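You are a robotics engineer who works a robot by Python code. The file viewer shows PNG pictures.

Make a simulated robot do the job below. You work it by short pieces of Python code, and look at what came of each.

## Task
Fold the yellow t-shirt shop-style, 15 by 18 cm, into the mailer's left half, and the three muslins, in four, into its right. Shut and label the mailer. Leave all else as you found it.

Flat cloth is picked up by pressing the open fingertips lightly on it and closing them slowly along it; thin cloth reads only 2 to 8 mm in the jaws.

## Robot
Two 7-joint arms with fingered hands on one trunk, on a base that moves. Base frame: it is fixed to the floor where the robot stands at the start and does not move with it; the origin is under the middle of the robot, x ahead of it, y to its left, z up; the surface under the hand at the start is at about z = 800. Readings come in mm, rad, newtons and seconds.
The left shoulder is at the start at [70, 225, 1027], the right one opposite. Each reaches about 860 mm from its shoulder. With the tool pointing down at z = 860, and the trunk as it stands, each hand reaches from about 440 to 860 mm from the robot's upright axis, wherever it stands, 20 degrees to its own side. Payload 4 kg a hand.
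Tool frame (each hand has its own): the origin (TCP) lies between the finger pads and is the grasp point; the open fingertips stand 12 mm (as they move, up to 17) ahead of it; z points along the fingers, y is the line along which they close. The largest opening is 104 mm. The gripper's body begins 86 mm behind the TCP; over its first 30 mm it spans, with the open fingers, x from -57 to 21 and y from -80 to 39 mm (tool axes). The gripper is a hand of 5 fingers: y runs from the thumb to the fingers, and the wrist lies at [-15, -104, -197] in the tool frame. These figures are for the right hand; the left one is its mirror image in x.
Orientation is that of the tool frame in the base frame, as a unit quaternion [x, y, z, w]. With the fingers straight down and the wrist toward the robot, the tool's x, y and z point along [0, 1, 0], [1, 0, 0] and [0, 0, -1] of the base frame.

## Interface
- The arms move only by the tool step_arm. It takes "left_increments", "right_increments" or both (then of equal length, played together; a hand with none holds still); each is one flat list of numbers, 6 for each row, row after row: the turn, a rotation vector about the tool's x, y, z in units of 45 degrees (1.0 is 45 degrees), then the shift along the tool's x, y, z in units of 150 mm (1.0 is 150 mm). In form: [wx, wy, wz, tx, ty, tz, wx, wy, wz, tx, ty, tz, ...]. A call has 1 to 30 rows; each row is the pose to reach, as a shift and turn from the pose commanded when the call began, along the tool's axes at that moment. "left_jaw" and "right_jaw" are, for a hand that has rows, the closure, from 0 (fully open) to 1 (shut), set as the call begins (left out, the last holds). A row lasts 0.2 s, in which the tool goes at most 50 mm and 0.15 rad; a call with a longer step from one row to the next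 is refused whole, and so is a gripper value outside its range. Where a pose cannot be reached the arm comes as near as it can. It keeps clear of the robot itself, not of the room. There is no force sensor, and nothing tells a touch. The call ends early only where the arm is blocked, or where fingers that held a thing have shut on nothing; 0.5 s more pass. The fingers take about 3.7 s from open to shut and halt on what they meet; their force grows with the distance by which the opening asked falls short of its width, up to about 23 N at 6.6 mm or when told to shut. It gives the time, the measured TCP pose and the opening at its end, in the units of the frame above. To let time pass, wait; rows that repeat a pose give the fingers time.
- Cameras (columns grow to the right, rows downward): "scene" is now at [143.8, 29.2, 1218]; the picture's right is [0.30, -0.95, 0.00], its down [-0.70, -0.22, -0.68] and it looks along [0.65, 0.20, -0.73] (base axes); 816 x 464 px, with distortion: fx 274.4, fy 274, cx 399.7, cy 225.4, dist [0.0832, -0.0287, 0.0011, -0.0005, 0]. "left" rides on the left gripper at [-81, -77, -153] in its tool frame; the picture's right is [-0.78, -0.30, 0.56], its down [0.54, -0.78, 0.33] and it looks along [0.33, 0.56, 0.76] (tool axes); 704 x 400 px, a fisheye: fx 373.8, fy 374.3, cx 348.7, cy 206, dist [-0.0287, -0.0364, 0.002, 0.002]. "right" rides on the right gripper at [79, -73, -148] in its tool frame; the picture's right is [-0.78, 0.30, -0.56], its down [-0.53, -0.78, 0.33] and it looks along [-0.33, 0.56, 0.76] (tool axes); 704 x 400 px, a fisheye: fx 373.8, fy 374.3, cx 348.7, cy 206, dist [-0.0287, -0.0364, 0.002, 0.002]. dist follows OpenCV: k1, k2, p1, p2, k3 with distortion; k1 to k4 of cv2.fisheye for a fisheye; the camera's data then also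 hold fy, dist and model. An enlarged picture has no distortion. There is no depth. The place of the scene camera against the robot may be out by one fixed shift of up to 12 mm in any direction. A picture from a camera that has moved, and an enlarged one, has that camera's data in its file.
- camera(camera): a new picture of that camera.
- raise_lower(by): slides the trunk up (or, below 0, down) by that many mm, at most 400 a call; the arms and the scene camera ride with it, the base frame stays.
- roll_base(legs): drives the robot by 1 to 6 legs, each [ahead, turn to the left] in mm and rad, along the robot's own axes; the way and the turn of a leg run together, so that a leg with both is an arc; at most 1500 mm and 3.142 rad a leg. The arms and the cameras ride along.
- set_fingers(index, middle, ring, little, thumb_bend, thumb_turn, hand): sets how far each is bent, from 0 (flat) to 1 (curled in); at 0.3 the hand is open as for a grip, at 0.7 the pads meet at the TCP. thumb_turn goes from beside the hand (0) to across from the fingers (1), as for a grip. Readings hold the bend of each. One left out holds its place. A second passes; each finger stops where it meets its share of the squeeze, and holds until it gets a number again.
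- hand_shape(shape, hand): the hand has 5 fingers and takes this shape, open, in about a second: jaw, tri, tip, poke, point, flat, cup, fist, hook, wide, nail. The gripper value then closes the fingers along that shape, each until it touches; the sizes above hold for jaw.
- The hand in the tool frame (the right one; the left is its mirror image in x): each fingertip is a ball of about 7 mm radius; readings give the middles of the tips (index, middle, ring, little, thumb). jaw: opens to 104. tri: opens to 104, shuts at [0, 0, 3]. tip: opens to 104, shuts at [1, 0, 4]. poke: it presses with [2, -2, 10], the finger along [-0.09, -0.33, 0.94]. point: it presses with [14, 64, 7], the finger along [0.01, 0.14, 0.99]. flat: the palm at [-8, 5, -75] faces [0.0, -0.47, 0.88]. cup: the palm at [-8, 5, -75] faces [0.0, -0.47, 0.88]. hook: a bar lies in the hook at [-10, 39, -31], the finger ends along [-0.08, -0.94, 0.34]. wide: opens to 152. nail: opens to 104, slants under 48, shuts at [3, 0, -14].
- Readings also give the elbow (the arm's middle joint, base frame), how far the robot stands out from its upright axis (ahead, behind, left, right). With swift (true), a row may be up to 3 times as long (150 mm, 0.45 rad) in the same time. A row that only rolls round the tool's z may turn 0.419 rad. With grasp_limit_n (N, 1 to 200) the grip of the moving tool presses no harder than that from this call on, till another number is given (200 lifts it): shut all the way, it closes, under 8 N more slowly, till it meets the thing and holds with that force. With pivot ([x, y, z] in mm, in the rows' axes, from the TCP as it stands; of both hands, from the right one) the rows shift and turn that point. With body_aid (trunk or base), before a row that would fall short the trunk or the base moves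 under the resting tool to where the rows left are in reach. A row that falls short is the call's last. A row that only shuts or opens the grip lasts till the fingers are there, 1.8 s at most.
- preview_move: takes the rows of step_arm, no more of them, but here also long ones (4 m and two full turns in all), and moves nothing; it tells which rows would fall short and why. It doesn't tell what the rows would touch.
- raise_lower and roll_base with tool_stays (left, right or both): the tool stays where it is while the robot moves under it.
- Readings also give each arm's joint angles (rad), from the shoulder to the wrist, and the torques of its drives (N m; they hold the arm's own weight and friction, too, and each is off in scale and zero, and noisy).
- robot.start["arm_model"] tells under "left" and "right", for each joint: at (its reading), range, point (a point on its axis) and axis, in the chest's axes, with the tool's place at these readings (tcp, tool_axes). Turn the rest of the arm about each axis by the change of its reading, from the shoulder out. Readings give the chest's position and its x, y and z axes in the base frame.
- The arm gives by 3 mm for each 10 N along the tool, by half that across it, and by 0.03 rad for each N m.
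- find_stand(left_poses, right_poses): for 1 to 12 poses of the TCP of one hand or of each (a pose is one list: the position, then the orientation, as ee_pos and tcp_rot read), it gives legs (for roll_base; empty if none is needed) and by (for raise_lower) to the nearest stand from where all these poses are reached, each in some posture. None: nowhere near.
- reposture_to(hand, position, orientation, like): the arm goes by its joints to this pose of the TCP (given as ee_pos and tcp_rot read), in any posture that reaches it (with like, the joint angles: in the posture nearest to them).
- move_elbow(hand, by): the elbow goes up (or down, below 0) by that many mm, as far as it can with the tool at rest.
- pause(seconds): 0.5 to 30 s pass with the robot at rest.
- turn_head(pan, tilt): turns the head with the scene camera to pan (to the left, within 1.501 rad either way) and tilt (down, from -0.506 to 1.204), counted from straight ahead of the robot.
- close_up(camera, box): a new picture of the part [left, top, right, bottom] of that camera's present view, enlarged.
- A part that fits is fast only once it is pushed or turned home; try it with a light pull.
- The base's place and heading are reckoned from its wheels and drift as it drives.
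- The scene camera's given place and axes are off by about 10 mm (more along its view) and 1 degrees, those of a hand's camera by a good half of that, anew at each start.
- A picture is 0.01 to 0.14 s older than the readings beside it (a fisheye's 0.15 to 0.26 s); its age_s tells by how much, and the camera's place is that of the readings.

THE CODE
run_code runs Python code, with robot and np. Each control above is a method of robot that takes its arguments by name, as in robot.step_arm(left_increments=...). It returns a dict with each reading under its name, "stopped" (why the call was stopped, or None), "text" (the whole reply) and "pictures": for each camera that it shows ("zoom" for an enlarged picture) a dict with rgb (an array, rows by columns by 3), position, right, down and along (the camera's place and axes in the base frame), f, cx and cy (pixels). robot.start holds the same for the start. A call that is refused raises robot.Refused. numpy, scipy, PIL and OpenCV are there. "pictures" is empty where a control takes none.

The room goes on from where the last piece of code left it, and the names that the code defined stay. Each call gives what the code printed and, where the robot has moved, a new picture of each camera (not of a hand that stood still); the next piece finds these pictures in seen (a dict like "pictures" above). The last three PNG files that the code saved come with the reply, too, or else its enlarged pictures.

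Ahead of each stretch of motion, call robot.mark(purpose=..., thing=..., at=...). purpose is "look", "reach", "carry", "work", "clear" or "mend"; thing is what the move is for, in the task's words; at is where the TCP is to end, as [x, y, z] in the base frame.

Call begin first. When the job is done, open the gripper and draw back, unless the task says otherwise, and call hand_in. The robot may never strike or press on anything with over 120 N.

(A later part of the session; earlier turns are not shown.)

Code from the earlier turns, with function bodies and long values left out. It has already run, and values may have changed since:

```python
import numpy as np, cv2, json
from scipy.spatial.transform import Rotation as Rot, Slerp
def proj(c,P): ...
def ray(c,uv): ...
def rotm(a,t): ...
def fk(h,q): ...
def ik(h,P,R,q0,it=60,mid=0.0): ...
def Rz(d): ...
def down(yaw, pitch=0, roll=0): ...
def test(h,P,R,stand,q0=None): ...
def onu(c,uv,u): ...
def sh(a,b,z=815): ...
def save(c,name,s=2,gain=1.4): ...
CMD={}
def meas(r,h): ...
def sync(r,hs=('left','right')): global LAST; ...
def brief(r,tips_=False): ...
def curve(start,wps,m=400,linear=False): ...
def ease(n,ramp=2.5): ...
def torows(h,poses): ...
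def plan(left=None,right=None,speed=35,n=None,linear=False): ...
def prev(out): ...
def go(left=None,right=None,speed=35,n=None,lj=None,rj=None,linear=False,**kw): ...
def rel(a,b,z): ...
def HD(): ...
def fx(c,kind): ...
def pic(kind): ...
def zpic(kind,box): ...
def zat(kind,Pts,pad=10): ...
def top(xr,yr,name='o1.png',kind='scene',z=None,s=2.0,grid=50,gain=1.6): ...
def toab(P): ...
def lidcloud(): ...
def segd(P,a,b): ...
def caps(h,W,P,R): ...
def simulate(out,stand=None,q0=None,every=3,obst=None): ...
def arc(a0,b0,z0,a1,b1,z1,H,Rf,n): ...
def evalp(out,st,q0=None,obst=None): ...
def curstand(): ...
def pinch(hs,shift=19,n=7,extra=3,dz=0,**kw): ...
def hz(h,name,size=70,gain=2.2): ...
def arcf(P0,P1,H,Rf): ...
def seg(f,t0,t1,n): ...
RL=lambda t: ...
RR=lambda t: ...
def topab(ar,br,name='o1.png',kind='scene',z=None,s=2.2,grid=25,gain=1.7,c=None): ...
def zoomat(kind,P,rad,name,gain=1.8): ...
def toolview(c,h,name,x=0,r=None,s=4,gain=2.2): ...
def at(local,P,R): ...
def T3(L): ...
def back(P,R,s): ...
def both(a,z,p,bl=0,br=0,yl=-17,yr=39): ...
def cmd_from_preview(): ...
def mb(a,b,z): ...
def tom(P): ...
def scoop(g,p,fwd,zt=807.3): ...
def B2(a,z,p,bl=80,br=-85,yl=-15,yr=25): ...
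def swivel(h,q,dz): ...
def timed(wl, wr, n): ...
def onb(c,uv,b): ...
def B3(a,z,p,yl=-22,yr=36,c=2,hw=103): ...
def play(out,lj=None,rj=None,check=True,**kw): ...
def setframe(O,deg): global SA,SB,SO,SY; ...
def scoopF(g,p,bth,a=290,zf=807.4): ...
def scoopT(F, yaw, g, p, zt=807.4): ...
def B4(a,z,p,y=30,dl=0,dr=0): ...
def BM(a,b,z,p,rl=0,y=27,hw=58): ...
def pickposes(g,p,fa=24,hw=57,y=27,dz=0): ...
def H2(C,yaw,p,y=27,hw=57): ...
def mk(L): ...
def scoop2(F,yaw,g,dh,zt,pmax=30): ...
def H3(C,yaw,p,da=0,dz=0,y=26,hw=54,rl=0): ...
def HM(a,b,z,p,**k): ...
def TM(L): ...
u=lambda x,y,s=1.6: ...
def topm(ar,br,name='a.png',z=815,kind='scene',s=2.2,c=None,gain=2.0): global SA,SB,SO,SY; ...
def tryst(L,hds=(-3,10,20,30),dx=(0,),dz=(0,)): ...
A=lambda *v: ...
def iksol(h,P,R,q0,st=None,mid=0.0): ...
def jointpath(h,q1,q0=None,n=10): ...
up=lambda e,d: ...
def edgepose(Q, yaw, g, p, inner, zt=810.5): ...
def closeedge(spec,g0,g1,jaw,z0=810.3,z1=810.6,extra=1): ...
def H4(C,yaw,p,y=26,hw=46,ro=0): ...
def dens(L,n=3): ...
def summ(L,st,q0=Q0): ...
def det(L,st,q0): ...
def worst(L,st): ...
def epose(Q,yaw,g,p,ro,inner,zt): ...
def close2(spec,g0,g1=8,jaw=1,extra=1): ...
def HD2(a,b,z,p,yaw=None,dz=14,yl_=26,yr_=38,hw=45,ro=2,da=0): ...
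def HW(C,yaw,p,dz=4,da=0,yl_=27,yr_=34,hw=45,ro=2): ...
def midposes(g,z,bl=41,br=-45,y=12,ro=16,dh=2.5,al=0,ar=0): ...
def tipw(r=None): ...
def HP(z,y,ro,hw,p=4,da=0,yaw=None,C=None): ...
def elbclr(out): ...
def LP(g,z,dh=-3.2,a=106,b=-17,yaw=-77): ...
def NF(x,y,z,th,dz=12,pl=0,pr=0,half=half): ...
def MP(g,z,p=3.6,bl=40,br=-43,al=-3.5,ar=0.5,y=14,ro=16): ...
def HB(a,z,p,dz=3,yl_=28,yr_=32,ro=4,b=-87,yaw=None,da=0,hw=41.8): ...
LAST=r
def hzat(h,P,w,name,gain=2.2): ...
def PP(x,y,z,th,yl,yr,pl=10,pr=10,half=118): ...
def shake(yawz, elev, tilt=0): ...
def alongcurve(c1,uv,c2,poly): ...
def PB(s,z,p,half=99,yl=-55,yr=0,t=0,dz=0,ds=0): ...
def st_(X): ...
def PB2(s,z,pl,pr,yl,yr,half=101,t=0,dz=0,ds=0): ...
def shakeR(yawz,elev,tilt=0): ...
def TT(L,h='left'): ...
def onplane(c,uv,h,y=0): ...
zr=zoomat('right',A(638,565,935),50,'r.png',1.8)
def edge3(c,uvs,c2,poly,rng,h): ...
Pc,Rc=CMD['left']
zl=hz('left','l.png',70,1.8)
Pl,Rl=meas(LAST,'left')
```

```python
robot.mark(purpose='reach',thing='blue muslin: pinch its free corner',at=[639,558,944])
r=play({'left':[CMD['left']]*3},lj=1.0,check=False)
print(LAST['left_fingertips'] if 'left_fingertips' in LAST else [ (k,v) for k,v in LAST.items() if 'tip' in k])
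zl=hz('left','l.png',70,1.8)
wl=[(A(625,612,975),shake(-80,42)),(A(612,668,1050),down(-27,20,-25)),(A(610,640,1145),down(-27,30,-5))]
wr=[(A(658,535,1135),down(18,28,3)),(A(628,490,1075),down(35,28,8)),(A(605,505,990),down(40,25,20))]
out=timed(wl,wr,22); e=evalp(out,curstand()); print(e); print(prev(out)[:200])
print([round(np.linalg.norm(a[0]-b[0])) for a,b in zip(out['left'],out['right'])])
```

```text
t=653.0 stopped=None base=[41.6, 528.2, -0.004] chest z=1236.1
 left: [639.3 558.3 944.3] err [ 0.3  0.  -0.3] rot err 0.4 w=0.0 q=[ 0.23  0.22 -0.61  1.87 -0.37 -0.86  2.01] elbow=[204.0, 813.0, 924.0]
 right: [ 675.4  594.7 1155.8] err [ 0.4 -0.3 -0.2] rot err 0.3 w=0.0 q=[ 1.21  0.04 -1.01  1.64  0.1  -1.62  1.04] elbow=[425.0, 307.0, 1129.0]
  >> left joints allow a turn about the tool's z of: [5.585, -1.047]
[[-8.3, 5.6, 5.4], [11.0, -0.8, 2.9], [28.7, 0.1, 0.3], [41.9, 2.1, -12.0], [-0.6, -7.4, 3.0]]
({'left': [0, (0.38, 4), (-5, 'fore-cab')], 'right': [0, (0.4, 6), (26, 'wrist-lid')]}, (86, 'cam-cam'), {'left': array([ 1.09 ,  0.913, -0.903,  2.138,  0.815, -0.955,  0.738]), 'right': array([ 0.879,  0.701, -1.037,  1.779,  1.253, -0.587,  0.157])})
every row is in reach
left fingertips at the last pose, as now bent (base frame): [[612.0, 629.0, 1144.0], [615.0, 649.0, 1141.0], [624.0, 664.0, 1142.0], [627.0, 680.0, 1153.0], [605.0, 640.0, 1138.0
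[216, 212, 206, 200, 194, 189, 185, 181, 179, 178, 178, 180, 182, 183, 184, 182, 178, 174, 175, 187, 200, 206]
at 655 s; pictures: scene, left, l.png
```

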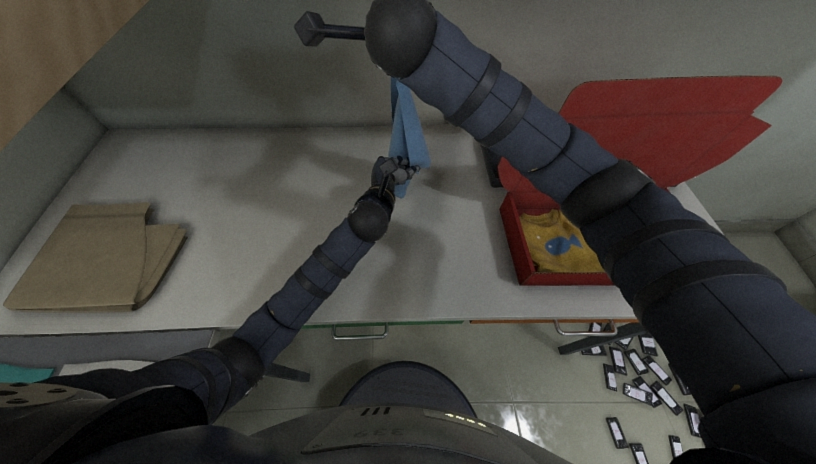

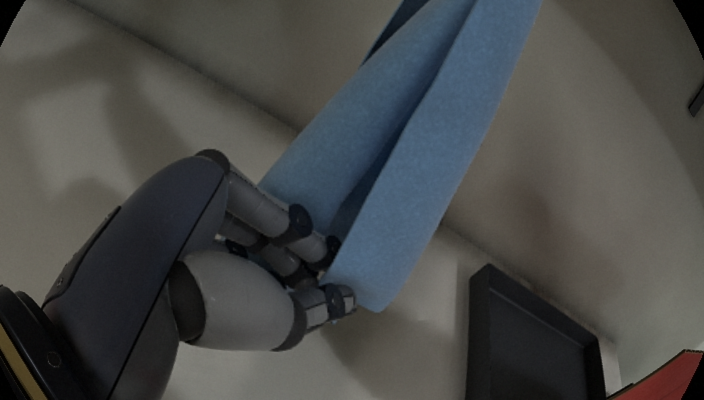

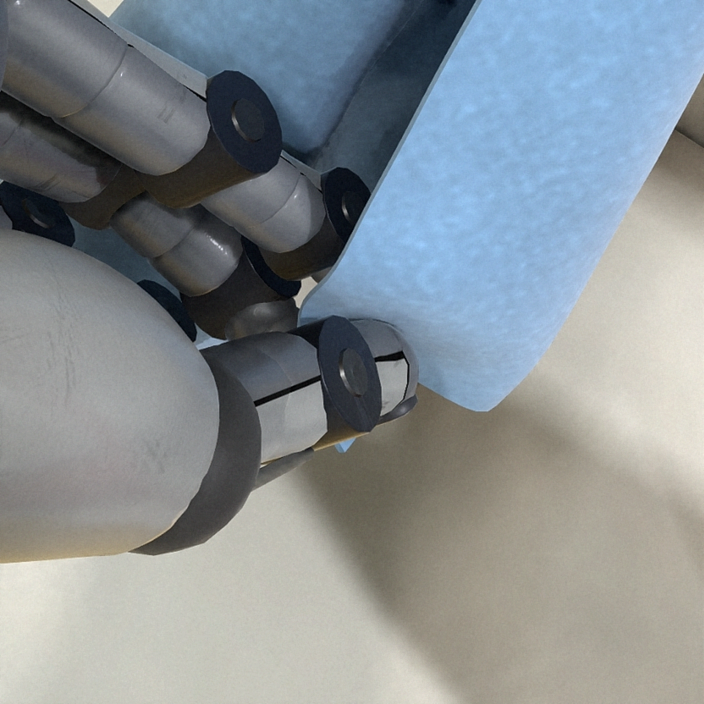

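```python
for yl,pl,rl,Y in [(-20,45,-5,640),(-10,45,0,640),(-25,50,0,630),(-15,55,0,640),(-5,45,-10,640)]:
    wl=[(A(625,615,975),shake(-72,42)),(A(615,672,1050),down(yl+5,pl-15,-25)),(A(620,Y,1140),down(yl,pl,rl))]
    wr=[(A(655,545,1135),down(15,28,3)),(A(615,505,1075),down(28,28,5)),(A(595,510,985),down(35,25,18))]
    out=timed(wl,wr,20); e=evalp(out,curstand()); s=simulate(out)
    print(yl,pl,rl,Y,e[:2],np.round(e[2]['left'],2),max(round(np.linalg.norm(a[0]-b[0])) for a,b in zip(out['left'],out['right'])))
print(s)
```

```text
2 | l e0 m0.58(q4) elb[224. 864. 945.] clr 186 upper-cab | r e0 m0.46(q6) elb[ 421.  272. 1122.] clr 159 fore-lid | arms 84 cam-wrist
 5 | l e0 m0.55(q4) elb[ 260.  934. 1000.] clr 153 upper-cab | r e0 m0.60(q6) elb[ 407.  220. 1112.] clr 157 fore-lid | arms 74 cam-cam
 8 | l e0 m0.51(q4) elb[ 258.  975. 1036.] clr 128 fore-cab | r e0 m0.56(q4) elb[ 389.  182. 1103.] clr 144 wrist-lid | arms 92 cam-cam
11 | l e0 m0.49(q4) elb[ 249. 1009. 1075.] clr 96 fore-cab | r e0 m0.50(q4) elb[ 368.  148. 1095.] clr 119 fing-lid | arms 130 cam-cam
14 | l e0 m0.46(q4) elb[ 249. 1027. 1107.] clr 65 fore-cab | r e0 m0.47(q4) elb[ 345.  124. 1084.] clr 96 palm-lid | arms 139 fing-fing
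17 | l e0 m0.31(q4) elb[ 274. 1002. 1086.] clr 55 fore-cab | r e0 m0.58(q4) elb[ 318.  103. 1073.] clr 57 palm-lid | arms 134 fing-palm
19 | l e0 m0.29(q4) elb[ 288.  990. 1083.] clr 56 fore-cab | r e0 m0.63(q4) elb[ 315.  101. 1071.] clr 50 wrist-lid | arms 142 fing-palm
-20 45 -5 640 ({'left': [0, (0.29, 4), (55, 'fore-cab')], 'right': [0, (0.4, 6), (50, 'wrist-lid')]}, (74, 'cam-cam')) [ 0.78  0.84 -0.75  2.23  0.29 -0.87  0.92] 215
 2 | l e0 m0.58(q4) elb[224. 863. 944.] clr 187 upper-cab | r e0 m0.46(q6) elb[ 421.  273. 1122.] clr 159 fore-lid | arms 85 cam-wrist
 5 | l e0 m0.55(q4) elb[259. 933. 999.] clr 153 upper-cab | r e0 m0.60(q6) elb[ 408.  221. 1112.] clr 157 fore-lid | arms 74 cam-cam
 8 | l e0 m0.49(q4) elb[ 258.  970. 1032.] clr 129 fore-cab | r e0 m0.56(q4) elb[ 388.  180. 1102.] clr 142 fing-lid | arms 86 cam-cam
11 | l e0 m0.42(q4) elb[ 248. 1001. 1063.] clr 97 fore-cab | r e0 m0.49(q4) elb[ 363.  143. 1092.] clr 115 fing-lid | arms 117 cam-cam
14 | l e0 m0.34(q4) elb[ 255. 1006. 1076.] clr 76 fore-cab | r e0 m0.48(q4) elb[ 339.  119. 1082.] clr 88 palm-lid | arms 124 cam-cam
17 | l e0 m0.24(q4) elb[ 300.  968. 1066.] clr 79 fore-cab | r e0 m0.59(q4) elb[ 317.  103. 1072.] clr 56 palm-lid | arms 110 cam-cam
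19 | l e0 m0.24(q4) elb[ 317.  953. 1067.] clr 83 fore-cab | r e0 m0.63(q4) elb[ 315.  101. 1071.] clr 50 wrist-lid | arms 110 cam-cam
-10 45 0 640 ({'left': [0, (0.24, 4), (76, 'fore-cab')], 'right': [0, (0.4, 6), (50, 'wrist-lid')]}, (74, 'cam-cam')) [ 0.82  0.7  -0.83  2.27  0.02 -1.24  0.99] 216
 2 | l e0 m0.57(q4) elb[226. 869. 947.] clr 185 upper-cab | r e0 m0.47(q6) elb[ 420.  268. 1122.] clr 159 fore-lid | arms 84 cam-wrist
 5 | l e0 m0.55(q4) elb[ 265.  941. 1009.] clr 147 upper-cab | r e0 m0.62(q6) elb[ 405.  213. 1111.] clr 157 fore-lid | arms 74 cam-cam
 8 | l e0 m0.52(q4) elb[ 252.  983. 1042.] clr 125 fore-cab | r e0 m0.55(q4) elb[ 387.  177. 1102.] clr 140 fing-lid | arms 102 cam-cam
11 | l e0 m0.51(q4) elb[ 243. 1018. 1085.] clr 97 fore-cab | r e0 m0.49(q4) elb[ 365.  145. 1094.] clr 117 fing-lid | arms 146 cam-cam
14 | l e0 m0.48(q4) elb[ 243. 1034. 1116.] clr 70 fore-cab | r e0 m0.48(q4) elb[ 343.  122. 1084.] clr 94 palm-lid | arms 138 fing-fing
17 | l e0 m0.31(q4) elb[ 266.  995. 1068.] clr 72 fore-cab | r e0 m0.58(q4) elb[ 318.  103. 1073.] clr 57 palm-lid | arms 127 fing-palm
19 | l e0 m0.28(q4) elb[ 281.  978. 1060.] clr 78 fore-cab | r e0 m0.63(q4) elb[ 315.  101. 1071.] clr 50 wrist-lid | arms 134 fing-palm
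-25 50 0 630 ({'left': [0, (0.28, 4), (69, 'fore-cab')], 'right': [0, (0.4, 6), (50, 'wrist-lid')]}, (74, 'cam-cam')) [ 0.69  0.79 -0.71  2.23  0.17 -0.81  0.86] 215
 2 | l e0 m0.57(q4) elb[226. 868. 947.] clr 185 upper-cab | r e0 m0.47(q6) elb[ 421.  269. 1122.] clr 159 fore-lid | arms 84 cam-wrist
 5 | l e0 m0.55(q4) elb[ 263.  940. 1007.] clr 148 upper-cab | r e0 m0.62(q6) elb[ 405.  215. 1112.] clr 157 fore-lid | arms 74 cam-cam
 8 | l e0 m0.48(q4) elb[ 248.  975. 1030.] clr 134 fore-cab | r e0 m0.55(q4) elb[ 387.  177. 1103.] clr 141 fing-lid | arms 94 cam-cam
11 | l e0 m0.44(q4) elb[ 232. 1004. 1055.] clr 115 fore-cab | r e0 m0.49(q4) elb[ 365.  145. 1094.] clr 117 fing-lid | arms 131 cam-cam
14 | l e0 m0.38(q4) elb[ 227. 1014. 1067.] clr 99 fore-cab | r e0 m0.48(q4) elb[ 343.  122. 1084.] clr 93 palm-lid | arms 139 fing-fing
17 | l e0 m0.25(q4) elb[ 259.  972. 1035.] clr 105 fore-cab | r e0 m0.58(q4) elb[ 318.  103. 1073.] clr 56 palm-lid | arms 119 cam-cam
19 | l e0 m0.24(q4) elb[ 275.  956. 1030.] clr 109 fore-cab | r e0 m0.63(q4) elb[ 315.  101. 1071.] clr 50 wrist-lid | arms 114 cam-cam
-15 55 0 640 ({'left': [0, (0.24, 4), (99, 'fore-cab')], 'right': [0, (0.4, 6), (50, 'wrist-lid')]}, (74, 'cam-cam')) [ 0.6   0.7  -0.7   2.27 -0.16 -0.94  0.98] 215
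 2 | l e0 m0.58(q4) elb[221. 858. 941.] clr 188 upper-cab | r e0 m0.45(q6) elb[ 422.  276. 1124.] clr 159 fore-lid | arms 86 cam-wrist
 5 | l e0 m0.55(q4) elb[254. 924. 989.] clr 159 upper-cab | r e0 m0.58(q6) elb[ 410.  228. 1115.] clr 157 fore-lid | arms 75 cam-cam
 8 | l e0 m0.50(q4) elb[ 260.  960. 1023.] clr 137 fore-cab | r e0 m0.58(q4) elb[ 393.  188. 1106.] clr 148 wrist-lid | arms 79 cam-cam
11 | l e0 m0.42(q4) elb[ 251.  987. 1046.] clr 111 fore-cab | r e0 m0.50(q4) elb[ 371.  152. 1097.] clr 122 fing-lid | arms 102 cam-cam
14 | l e0 m0.35(q4) elb[ 251. 1003. 1068.] clr 86 fore-cab | r e0 m0.47(q4) elb[ 347.  126. 1086.] clr 99 palm-lid | arms 116 cam-cam
17 | l e0 m0.25(q4) elb[ 288.  975. 1062.] clr 81 fore-cab | r e0 m0.58(q4) elb[ 319.  103. 1074.] clr 57 palm-lid | arms 119 cam-cam
19 | l e0 m0.24(q4) elb[ 304.  962. 1064.] clr 80 fore-cab | r e0 m0.63(q4) elb[ 315.  101. 1072.] clr 50 wrist-lid | arms 126 cam-cam
-5 45 -10 640 ({'left': [0, (0.24, 4), (80, 'fore-cab')], 'right': [0, (0.4, 6), (50, 'wrist-lid')]}, (74, 'cam-cam')) [ 0.77  0.73 -0.78  2.27  0.06 -1.14  1.08] 216
{'left': array([ 0.773,  0.73 , -0.782,  2.271,  0.062, -1.143,  1.082]), 'right': array([ 0.855,  0.71 , -1.068,  1.885,  0.895, -0.602,  0.506])}
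at 655 s; pictures: none, as the robot has not moved
```

```python
wl=[(A(628,615,975),shake(-72,42)),(A(622,672,1050),down(-20,33,-25)),(A(632,645,1142),down(-25,49,0))]
wr=[(A(655,545,1135),down(14,26,6)),(A(615,510,1072),down(22,20,22)),(A(595,535,965),shakeR(80,42))]
out=timed(wl,wr,20); e=evalp(out,curstand()); print(e); s=simulate(out)
print([round(np.linalg.norm(a[0]-b[0])) for a,b in zip(out['left'],out['right'])]); print(prev(out)[:100])
```

```text
({'left': [0, (0.32, 4), (58, 'fore-cab')], 'right': [0, (0.4, 6), (55, 'palm-lid')]}, (82, 'cam-cam'), {'left': array([ 0.73 ,  0.837, -0.716,  2.188,  0.241, -0.764,  0.855]), 'right': array([ 0.512,  0.424, -0.741,  1.94 ,  0.41 , -1.014,  1.396])})
 2 | l e0 m0.57(q4) elb[231. 877. 952.] clr 182 upper-cab | r e0 m0.48(q6) elb[ 419.  263. 1120.] clr 158 fore-lid | arms 86 cam-wrist
 5 | l e0 m0.55(q4) elb[ 266.  951. 1018.] clr 143 upper-cab | r e0 m0.63(q4) elb[ 400.  206. 1106.] clr 153 fore-lid | arms 87 cam-cam
 8 | l e0 m0.53(q4) elb[ 254.  997. 1061.] clr 111 fore-cab | r e0 m0.57(q4) elb[ 376.  167. 1091.] clr 119 wrist-lid | arms 135 cam-cam
11 | l e0 m0.54(q4) elb[ 252. 1029. 1114.] clr 74 fore-cab | r e0 m0.57(q4) elb[ 350.  138. 1076.] clr 89 wrist-lid | arms 139 fing-fing
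14 | l e0 m0.44(q4) elb[ 251. 1025. 1105.] clr 60 fore-cab | r e0 m0.54(q4) elb[ 322.  141. 1039.] clr 60 palm-lid | arms 138 fing-fing
17 | l e0 m0.34(q4) elb[ 271.  999. 1080.] clr 60 fore-cab | r e0 m0.56(q4) elb[286. 168. 989.] clr 62 palm-lid | arms 131 cam-cam
19 | l e0 m0.32(q4) elb[ 281.  989. 1074.] clr 63 fore-cab | r e0 m0.57(q4) elb[275. 179. 976.] clr 68 palm-lid | arms 123 cam-cam
[215, 207, 196, 187, 180, 174, 169, 166, 165, 166, 166, 165, 163, 161, 162, 167, 178, 194, 207, 212]
every row is in reach
left fingertips at the last pose, as now bent (base frame): [[635.0, 634.0, 11
at 656 s; pictures: scene
```

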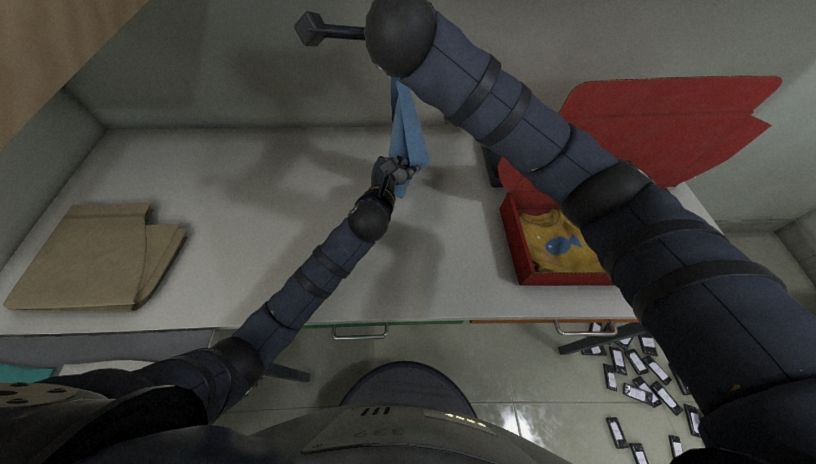

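```python
def tim(wl,wr,n):
    while True:
        out=timed(wl,wr,n); ok=True
        for h,ps in out.items():
            q=[CMD[h]]+ps
            for a,b in zip(q[:-1],q[1:]):
                if np.linalg.norm(a[0]-b[0])>48 or np.linalg.norm(Rot.from_matrix(a[1].T@b[1]).as_rotvec())>.143: ok=False
        if ok: return out
        n+=1
wr=[(A(655,545,1135),down(14,26,6)),(A(615,512,1072),down(22,20,22)),(A(598,542,975),shakeR(80,42))]
out=tim(wl,wr,18); print(len(out['left']))
robot.mark(purpose='mend',thing='blue muslin: hang it from the left hand to free the hemmed corner',at=[632,645,1142])
r=play(out)
zl=zoomat('left',[620,590,980],130,'l.png',1.8); zs=zoomat('scene',[620,590,980],170,'s.png',1.6)
```

```text
18
t=659.8 stopped=None base=[41.6, 528.2, -0.004] chest z=1236.5
 left: [ 632.4  644.9 1141.7] err [ 0.4 -0.1 -0.3] rot err 0.4 w=0.0 q=[ 0.74  0.85 -0.73  2.18  0.23 -0.75  0.87] elbow=[281.0, 991.0, 1077.0]
 right: [599.  542.6 974.7] err [ 1.   0.6 -0.3] rot err 0.3 w=0.0 q=[ 0.48  0.34 -0.66  1.94  0.39 -1.08  1.32] elbow=[272.0, 205.0, 965.0]
  >> left joints allow a turn about the tool's z of: [0.698, -1.745] | right joints allow a turn about the tool's z of: [2.094, -0.873]
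at 662 s; pictures: scene, right, left, l.png, s.png
```

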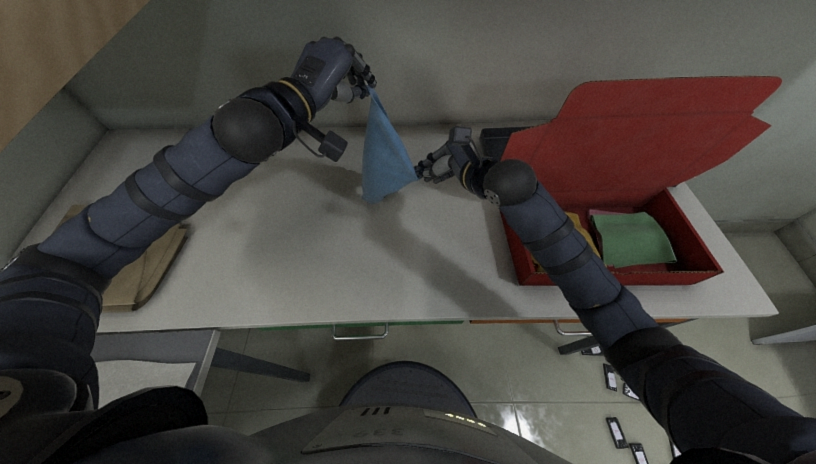

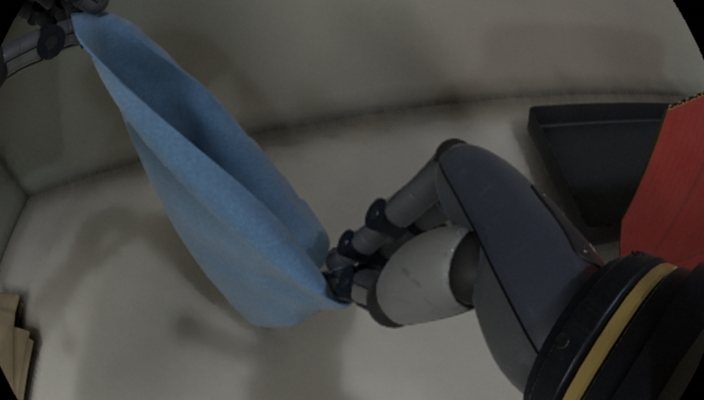

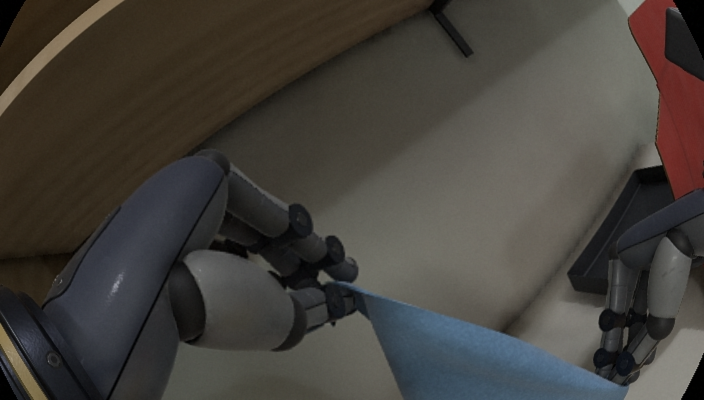

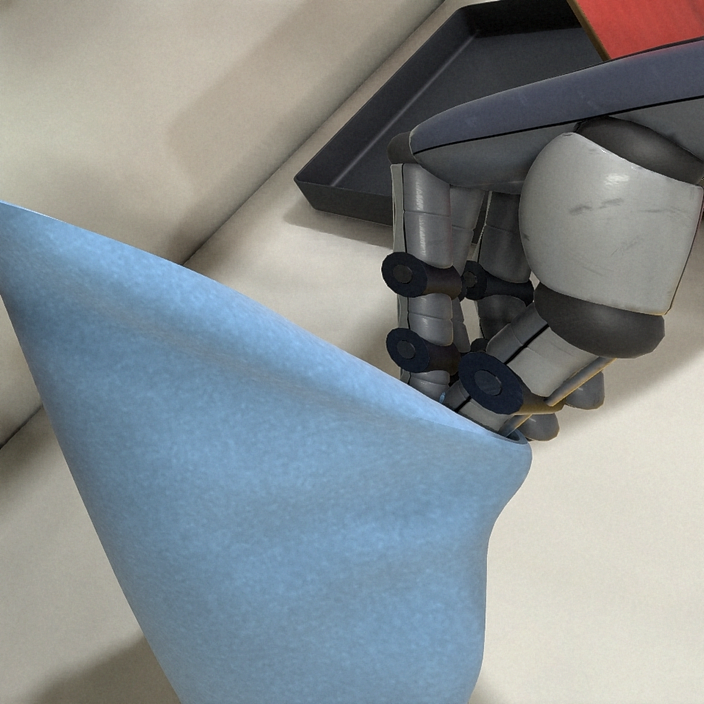

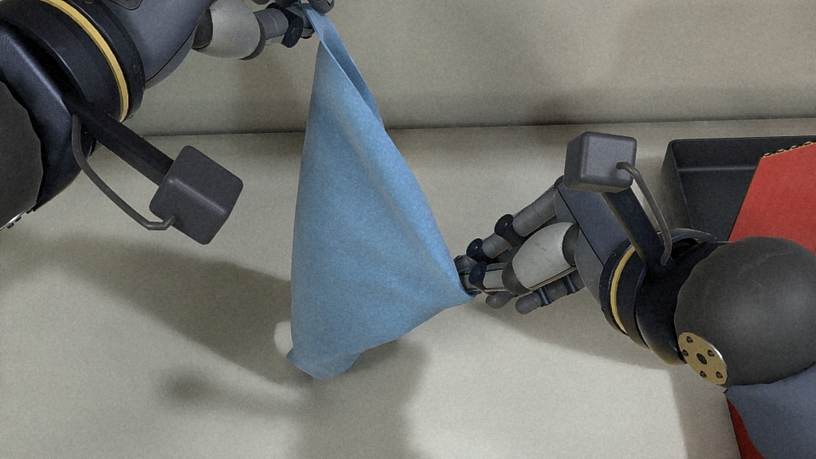

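```python
Pc,Rc=CMD['right']
robot.mark(purpose='clear',thing='blue muslin: let the hemmed corner go',at=[565,505,968])
o=plan(right=[(Pc-Rc[:,2]*22,shakeR(74,39)),(A(568,502,972),shakeR(58,28))],n=7)
out={'right':[CMD['right']]*4+o['right']}
print(evalp({'left':[CMD['left']]*len(out['right']),'right':out['right']},curstand())[:2])
r=play(out,rj=0.72)
zl=zoomat('left',[630,620,930],90,'l.png',1.8); zs=zoomat('scene',[630,620,960],170,'s.png',1.6); zr=zoomat('right',[630,620,950],120,'r.png',1.8)
```

```text
({'left': [0, (0.33, 4), (62, 'fore-cab')], 'right': [0, (0.37, 4), (57, 'palm-lid')]}, (114, 'cam-cam'))
t=666.6 stopped=None base=[41.6, 528.2, -0.004] chest z=1236.5
 left: [ 632.4  645.2 1141.8] err [ 0.4  0.2 -0.2] rot err 0.4 w=0.0 q=[ 0.74  0.85 -0.73  2.18  0.24 -0.75  0.87] elbow=[281.0, 991.0, 1078.0]
 right: [568.3 502.4 971.5] err [ 0.3  0.4 -0.5] rot err 0.2 w=29.7 q=[ 0.1   0.24 -0.53  2.14 -0.11 -0.96  1.64] elbow=[160.0, 235.0, 917.0]
  >> right joints allow a turn about the tool's z of: [0.873, -5.76]
at 671 s; pictures: scene, right, l.png, s.png, r.png
```

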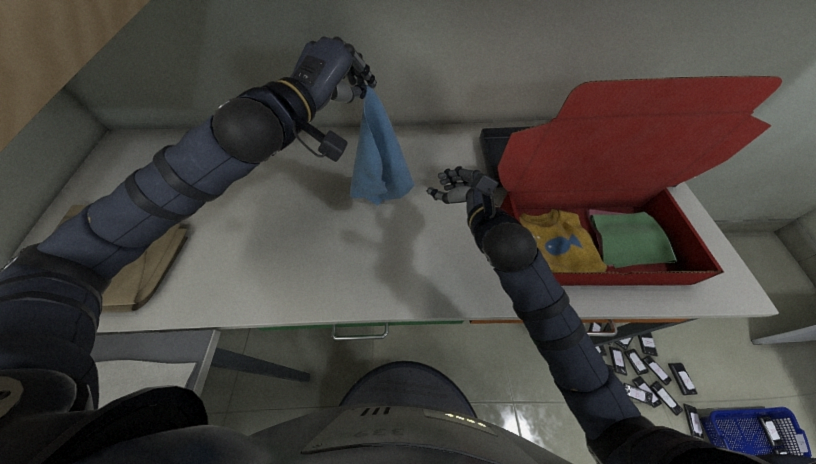

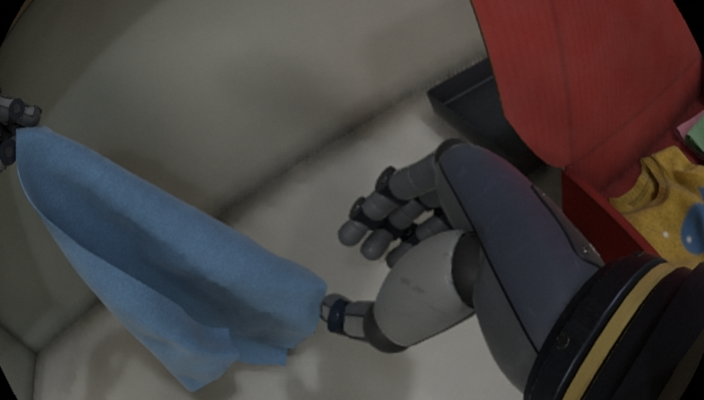

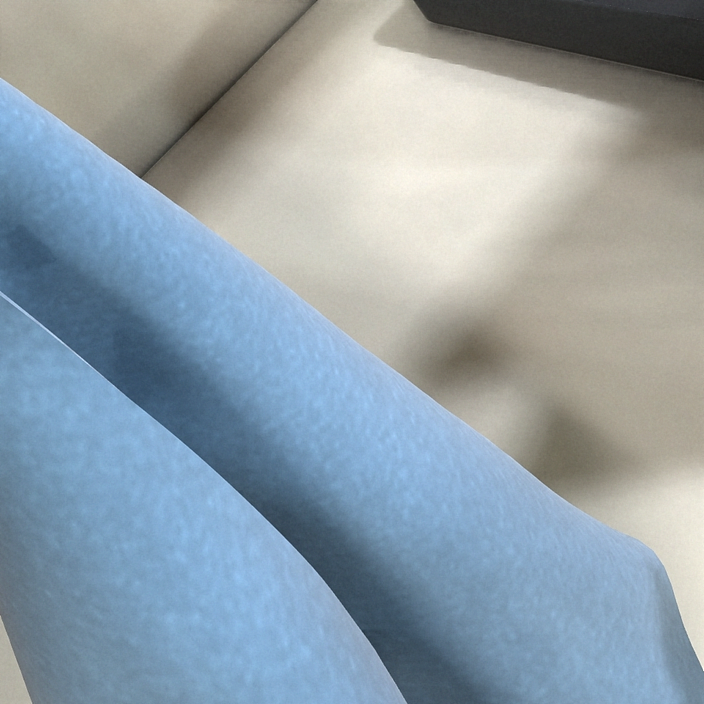

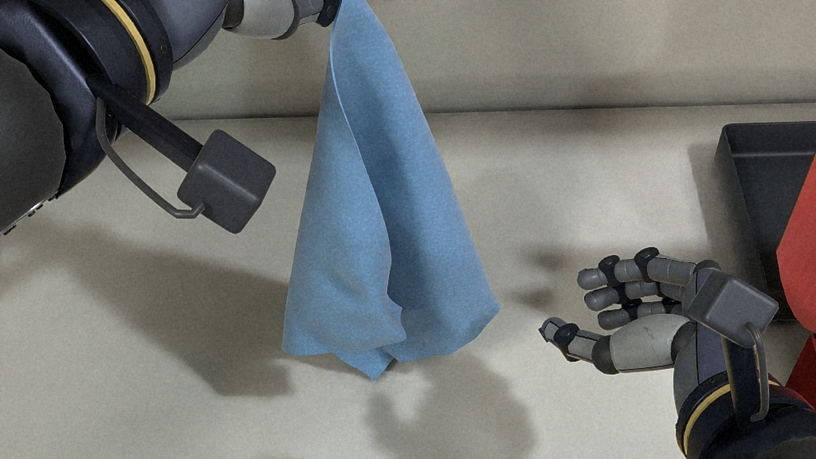

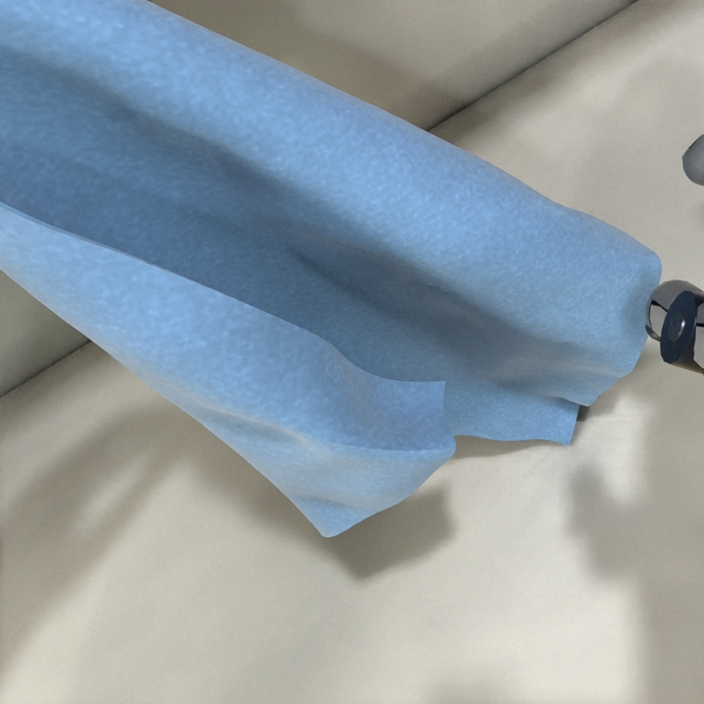

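```python
z1=zoomat('right',[632,640,1115],45,'r.png',2.2); z2=zoomat('scene',[632,640,1115],45,'s.png',1.8); z3=hz('left','l.png',90,2.2)
o=TT([('tip',[(zs,(403,306)),(zr,(446,381))]),('bend',[(zs,(407,338)),(zr,(456,447))]),('lridge',[(zs,(284,352)),(zr,(327,537))]),('rridge',[(zs,(500,308)),(zr,(661,268))]),('bottom',[(zs,(376,380)),(zr,(570,445))])],'right')
```

```text
tip xyz [591.5 617.4 935.6] tool [ 20.  -40.9 113.9] [1.2 1.2]
bend xyz [565.3 611.6 935. ] tool [ 10.6 -60.1  97.7] [0.6 0.6]
lridge xyz [578.5 704.  895.1] tool [ 15.6 -97.6 191.9] [0.2 0.2]
rridge xyz [640.6 552.5 881.2] tool [-41.5  35.2 113.7] [2.1 2.1]
bottom xyz [627.1 651.7 800. ] tool [-77.  -28.4 220. ] [0.5 0.5]
at 671 s; pictures: r.png, s.png, l.png
```

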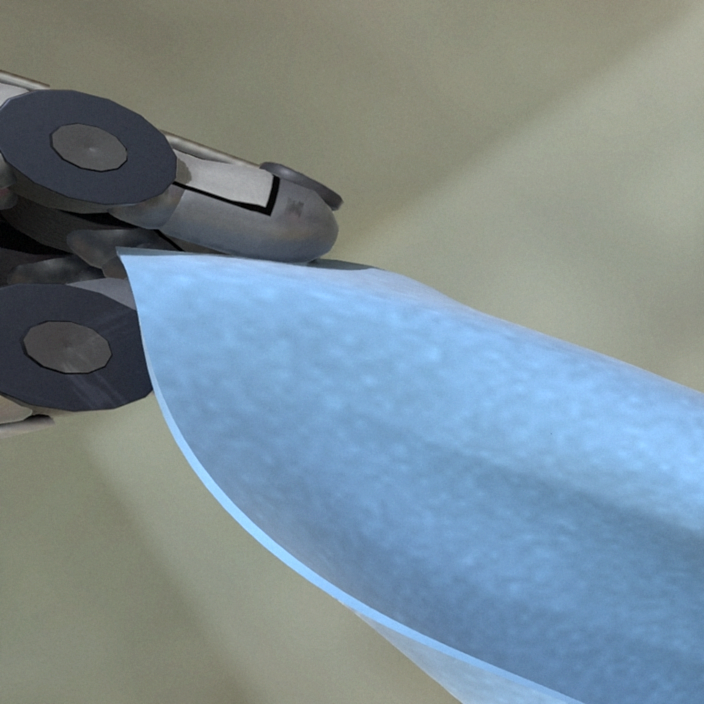

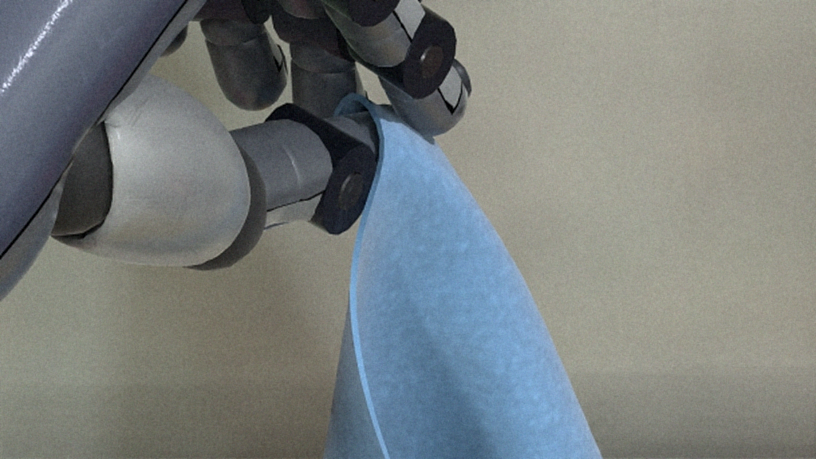

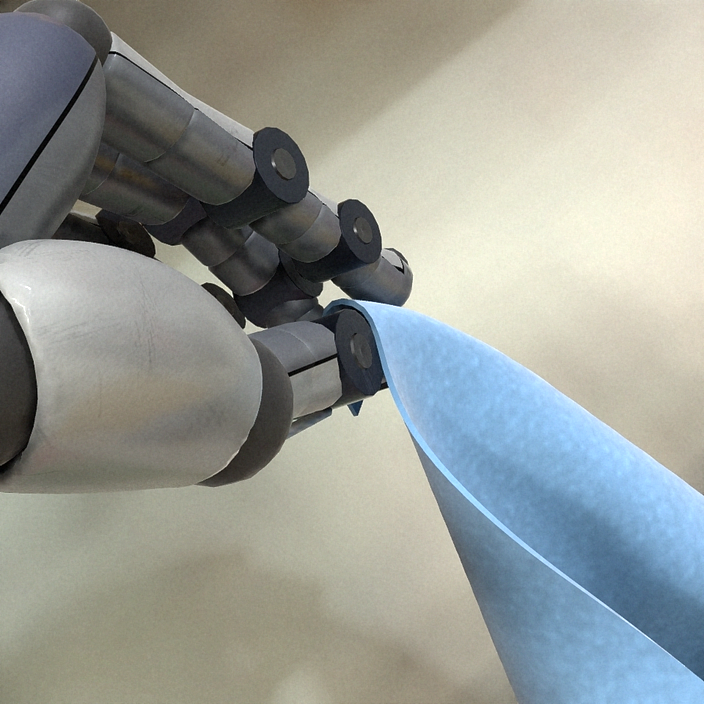

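```python
z1=zoomat('right',[578,622,945],40,'r.png',1.8); z2=zoomat('scene',[578,622,945],40,'s.png',1.8); z3=zoomat('left',[578,622,945],40,'l.png',1.8)
print(np.round(z1['position']),np.round(z3['position']))
```

```text
[ 442.  457. 1120.] [ 450.  634. 1184.]
at 671 s; pictures: r.png, s.png, l.png
```

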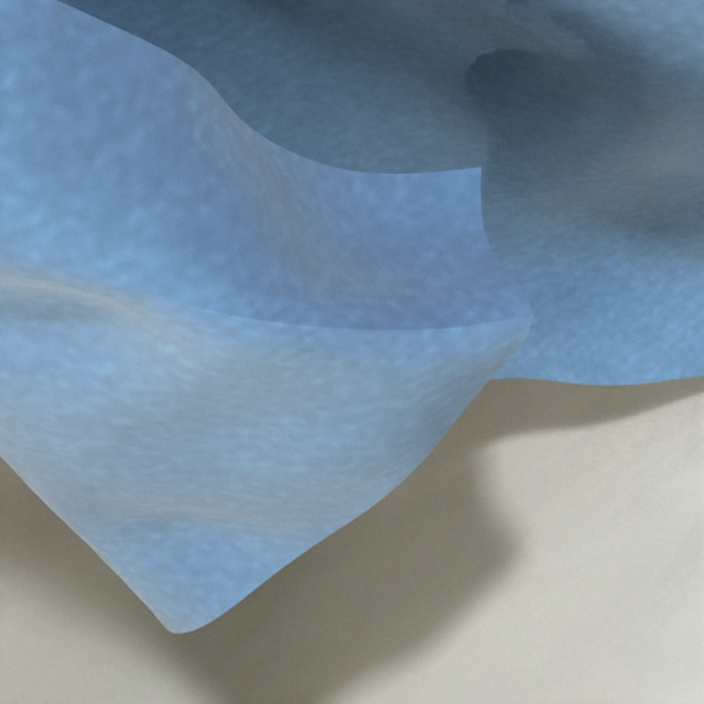

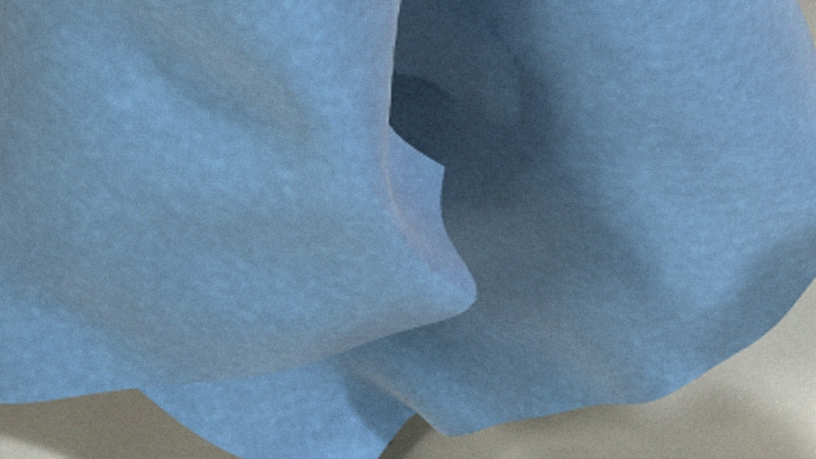

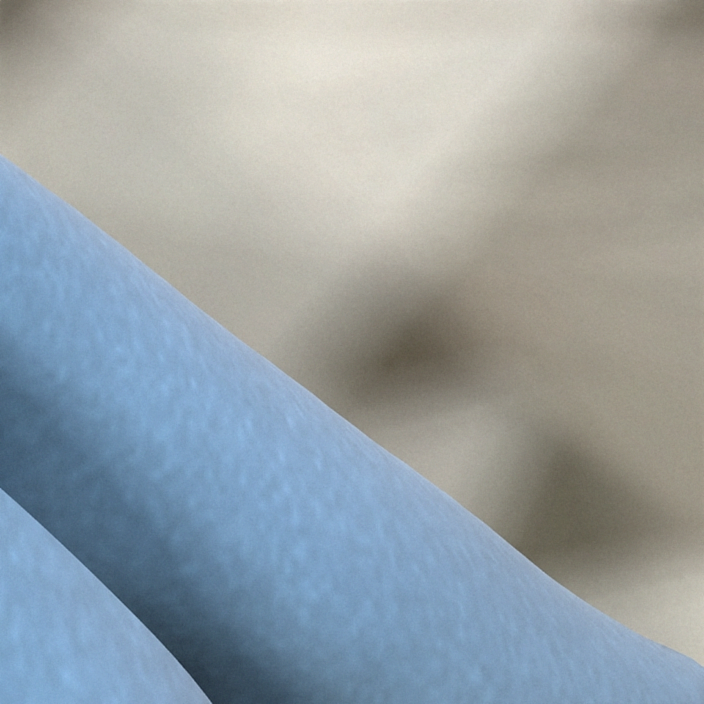

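```python
o=TT([('tip',[(z2,(444,167)),(z1,(481,168))]),('bend',[(z2,(476,297)),(z1,(531,322))])],'right')
print('free edge'); edge3(z2,[(415,150),(390,125),(393,60),(400,0)],z1,[(481,168),(390,174),(310,160),(250,125),(200,72),(60,0),(-100,-70)],(520,760),'right')
print('bottom edge'); edge3(z2,[(441,215),(455,255),(420,327),(345,352),(260,372),(140,388),(10,403)],z1,[(481,168),(484,230),(531,318),(520,350),(490,380),(390,495),(300,560),(180,633)],(520,760),'right')
print('upper edge'); edge3(zs,[(390,250),(378,200),(362,155),(345,110)],zr,[(335,345),(250,305),(150,262),(50,222),(0,200),(-150,130)],(480,760),'right')
print('ridge'); edge3(zs,[(487,280),(468,235),(450,185),(432,135)],zr,[(661,268),(610,228),(550,198),(430,132),(300,66),(150,0)],(480,800),'right')
```

```text
tip xyz [600.7 619.7 931.2] tool [ 19.3 -34.3 122. ] [0.3 0.3]
bend xyz [576.  611.8 929.2] tool [  8.2 -51.1 105.6] [0.8 0.8]
free edge
(415, 150) [598.9 623.7 937.4] tool [ 25.9 -38.  121.2] 0.2
(390, 125) [597.3 626.9 944.7] tool [ 33.2 -41.  119.5] 0.5
(393, 60) [591.7 624.3 965.6] tool [ 49.2 -44.5 105.1] 0.6
(400, 0) [592.8 622.6 977.3] tool [ 59.2 -42.6  98.8] 0.6
bottom edge
(441, 215) [592.1 619.2 930.2] tool [ 16.1 -41.3 118.1] 0.2
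(455, 255) [584.8 616.2 929.5] tool [ 12.4 -45.9 112.7] 0.7
(420, 327) [578.  621.5 919.6] tool [  4.1 -54.5 118.2] 0.1
(345, 352) [573.4 632.9 918. ] tool [  6.1 -64.4 125.4] 0.6
(260, 372) [576.3 647.8 907.8] tool [  3.7 -69.8 142.8] 0.1
(140, 388) [559.7 662.7 923.3] tool [ 19.2 -91.8 138.9] 0.1
(10, 403) [578.5 691.1 892.5] tool [  8.1 -90.7 183.4] 0.1
upper edge
(390, 250) [583.5 621.  998.7] tool [ 75.1 -49.8  83.2] 0.4
(378, 200) [ 583.2  625.2 1039.5] tool [112.6 -52.4  67. ] 0.5
(362, 155) [ 584.9  631.9 1070.3] tool [143.  -54.5  58.3] 0.6
(345, 110) [ 589.4  639.2 1096.2] tool [169.8 -54.7  53.7] 0.6
ridge
(487, 280) [654.  563.7 899.6] tool [-17.5  40.6 119.6] 0.2
(468, 235) [657.1 578.3 941.6] tool [ 26.1  35.5 112.3] 0.2
(450, 185) [658.1 590.6 985.9] tool [ 70.3  29.6 101.1] 0.3
(432, 135) [ 655.3  601.2 1028.6] tool [111.5  21.5  87.6] 0.3
at 671 s; pictures: none, as the robot has not moved
```

```python
Rr=shakeR(78,20); tgt=A(591.5,640,947)
wr=[(tgt-Rr[:,2]*70,Rr),(tgt,Rr)]
out=plan(right=wr,n=11)
print(evalp({'left':[CMD['left']]*len(out['right']),'right':out['right']},curstand())[:2])
robot.mark(purpose='reach',thing='blue muslin: its corner next to the held one, with the right hand',at=[592,640,947])
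r=play(out,rj=0.61)
zr=hz('right','r.png',80,1.8); zs=zoomat('scene',A(590,625,945),60,'s.png',1.6); zl=zoomat('left',A(590,625,945),50,'l.png',1.8)
```

```text
({'left': [0, (0.33, 4), (62, 'fore-cab')], 'right': [0, (0.38, 4), (73, 'palm-lid')]}, (103, 'cam-cam'))
t=673.3 stopped=None base=[41.6, 528.2, -0.004] chest z=1236.4
 left: [ 632.3  645.2 1141.7] err [ 0.3  0.2 -0.3] rot err 0.4 w=0.0 q=[ 0.75  0.86 -0.75  2.18  0.23 -0.75  0.89] elbow=[281.0, 993.0, 1080.9]
 right: [592.1 640.6 946.5] err [ 0.6  0.6 -0.5] rot err 0.3 w=40.6 q=[ 0.33  0.15 -0.74  1.73  0.16 -0.58  1.53] elbow=[231.0, 267.0, 930.0]
  >> right joints allow a turn about the tool's z of: [0.873, -5.585]
at 676 s; pictures: scene, right, r.png, s.png, l.png
```

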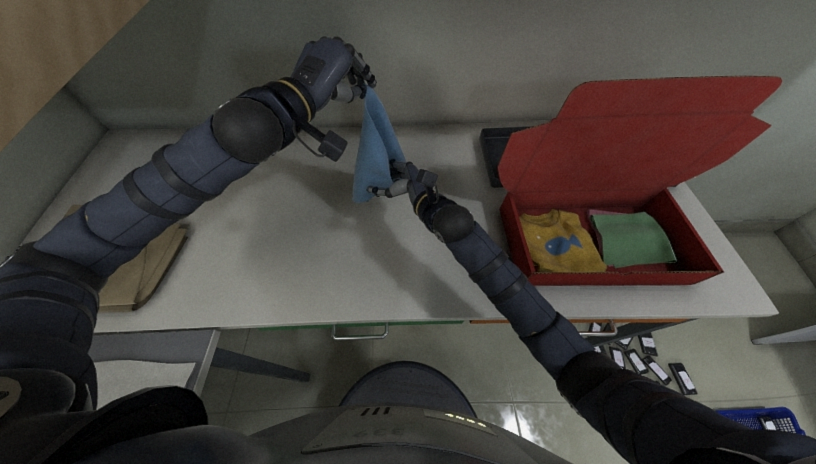

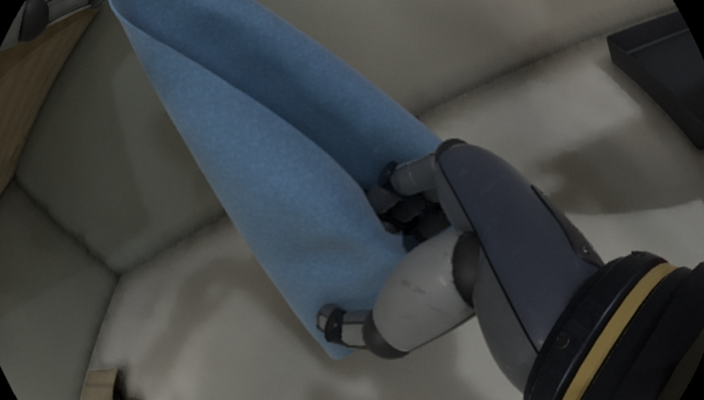

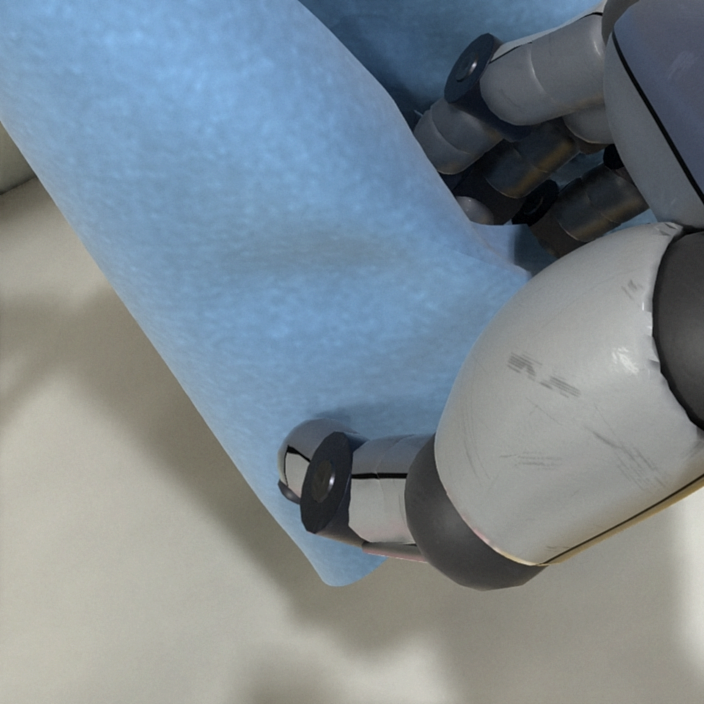

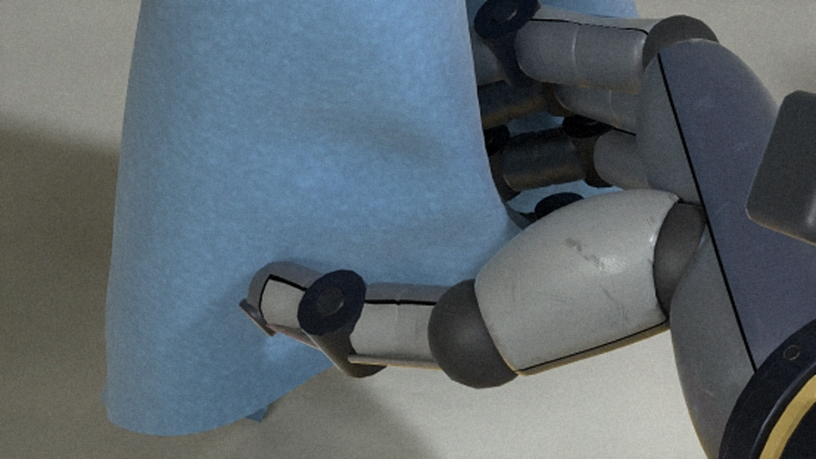

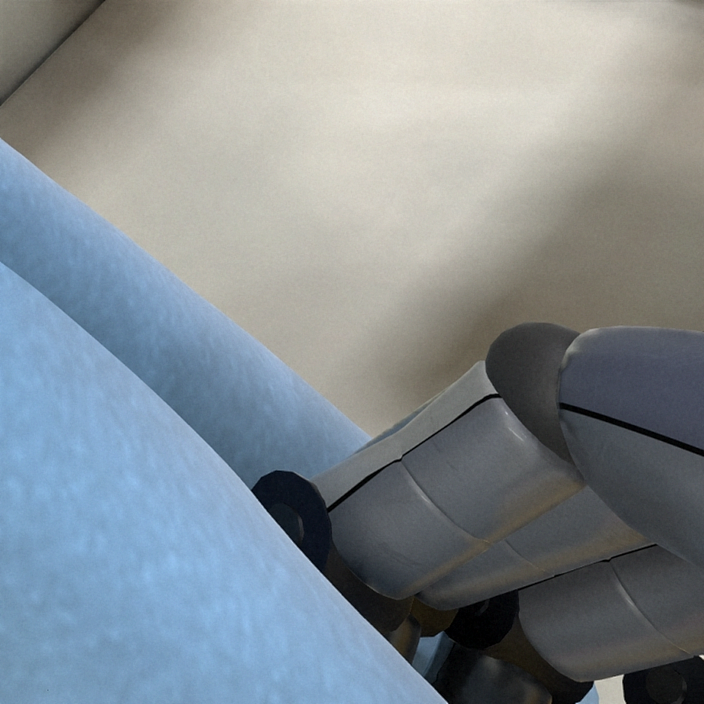

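```python
Pc,Rc=CMD['right']; zh=Rc[:,2].copy(); zh[2]=0; zh/=np.linalg.norm(zh)
rows=[(Pc-zh*d+Rc[:,1]*e,Rc) for d,e in [(0,0),(0,0),(1,0),(3,0),(7,0),(12,0),(17,0),(20,0)]]
r=play({'right':rows},rj=0.885,check=False)
zr=hz('right','r.png',70,1.8); zs=zoomat('scene',A(590,612,945),50,'s.png',1.6); zl=zoomat('left',A(590,600,945),50,'l.png',1.8)
```

```text
t=678.6 stopped=None base=[41.6, 528.2, -0.004] chest z=1236.4
 left: [ 632.4  645.2 1141.8] err [ 0.4  0.2 -0.2] rot err 0.4 w=0.0 q=[ 0.75  0.86 -0.75  2.18  0.23 -0.75  0.89] elbow=[281.0, 993.0, 1080.9]
 right: [588.  620.7 946.5] err [ 0.7  0.3 -0.5] rot err 0.3 w=6.6 q=[ 0.31  0.2  -0.73  1.77  0.2  -0.58  1.52] elbow=[225.0, 249.0, 931.0]
  >> right joints allow a turn about the tool's z of: [1.222, -5.76]
at 680 s; pictures: scene, right, r.png, s.png, l.png
```

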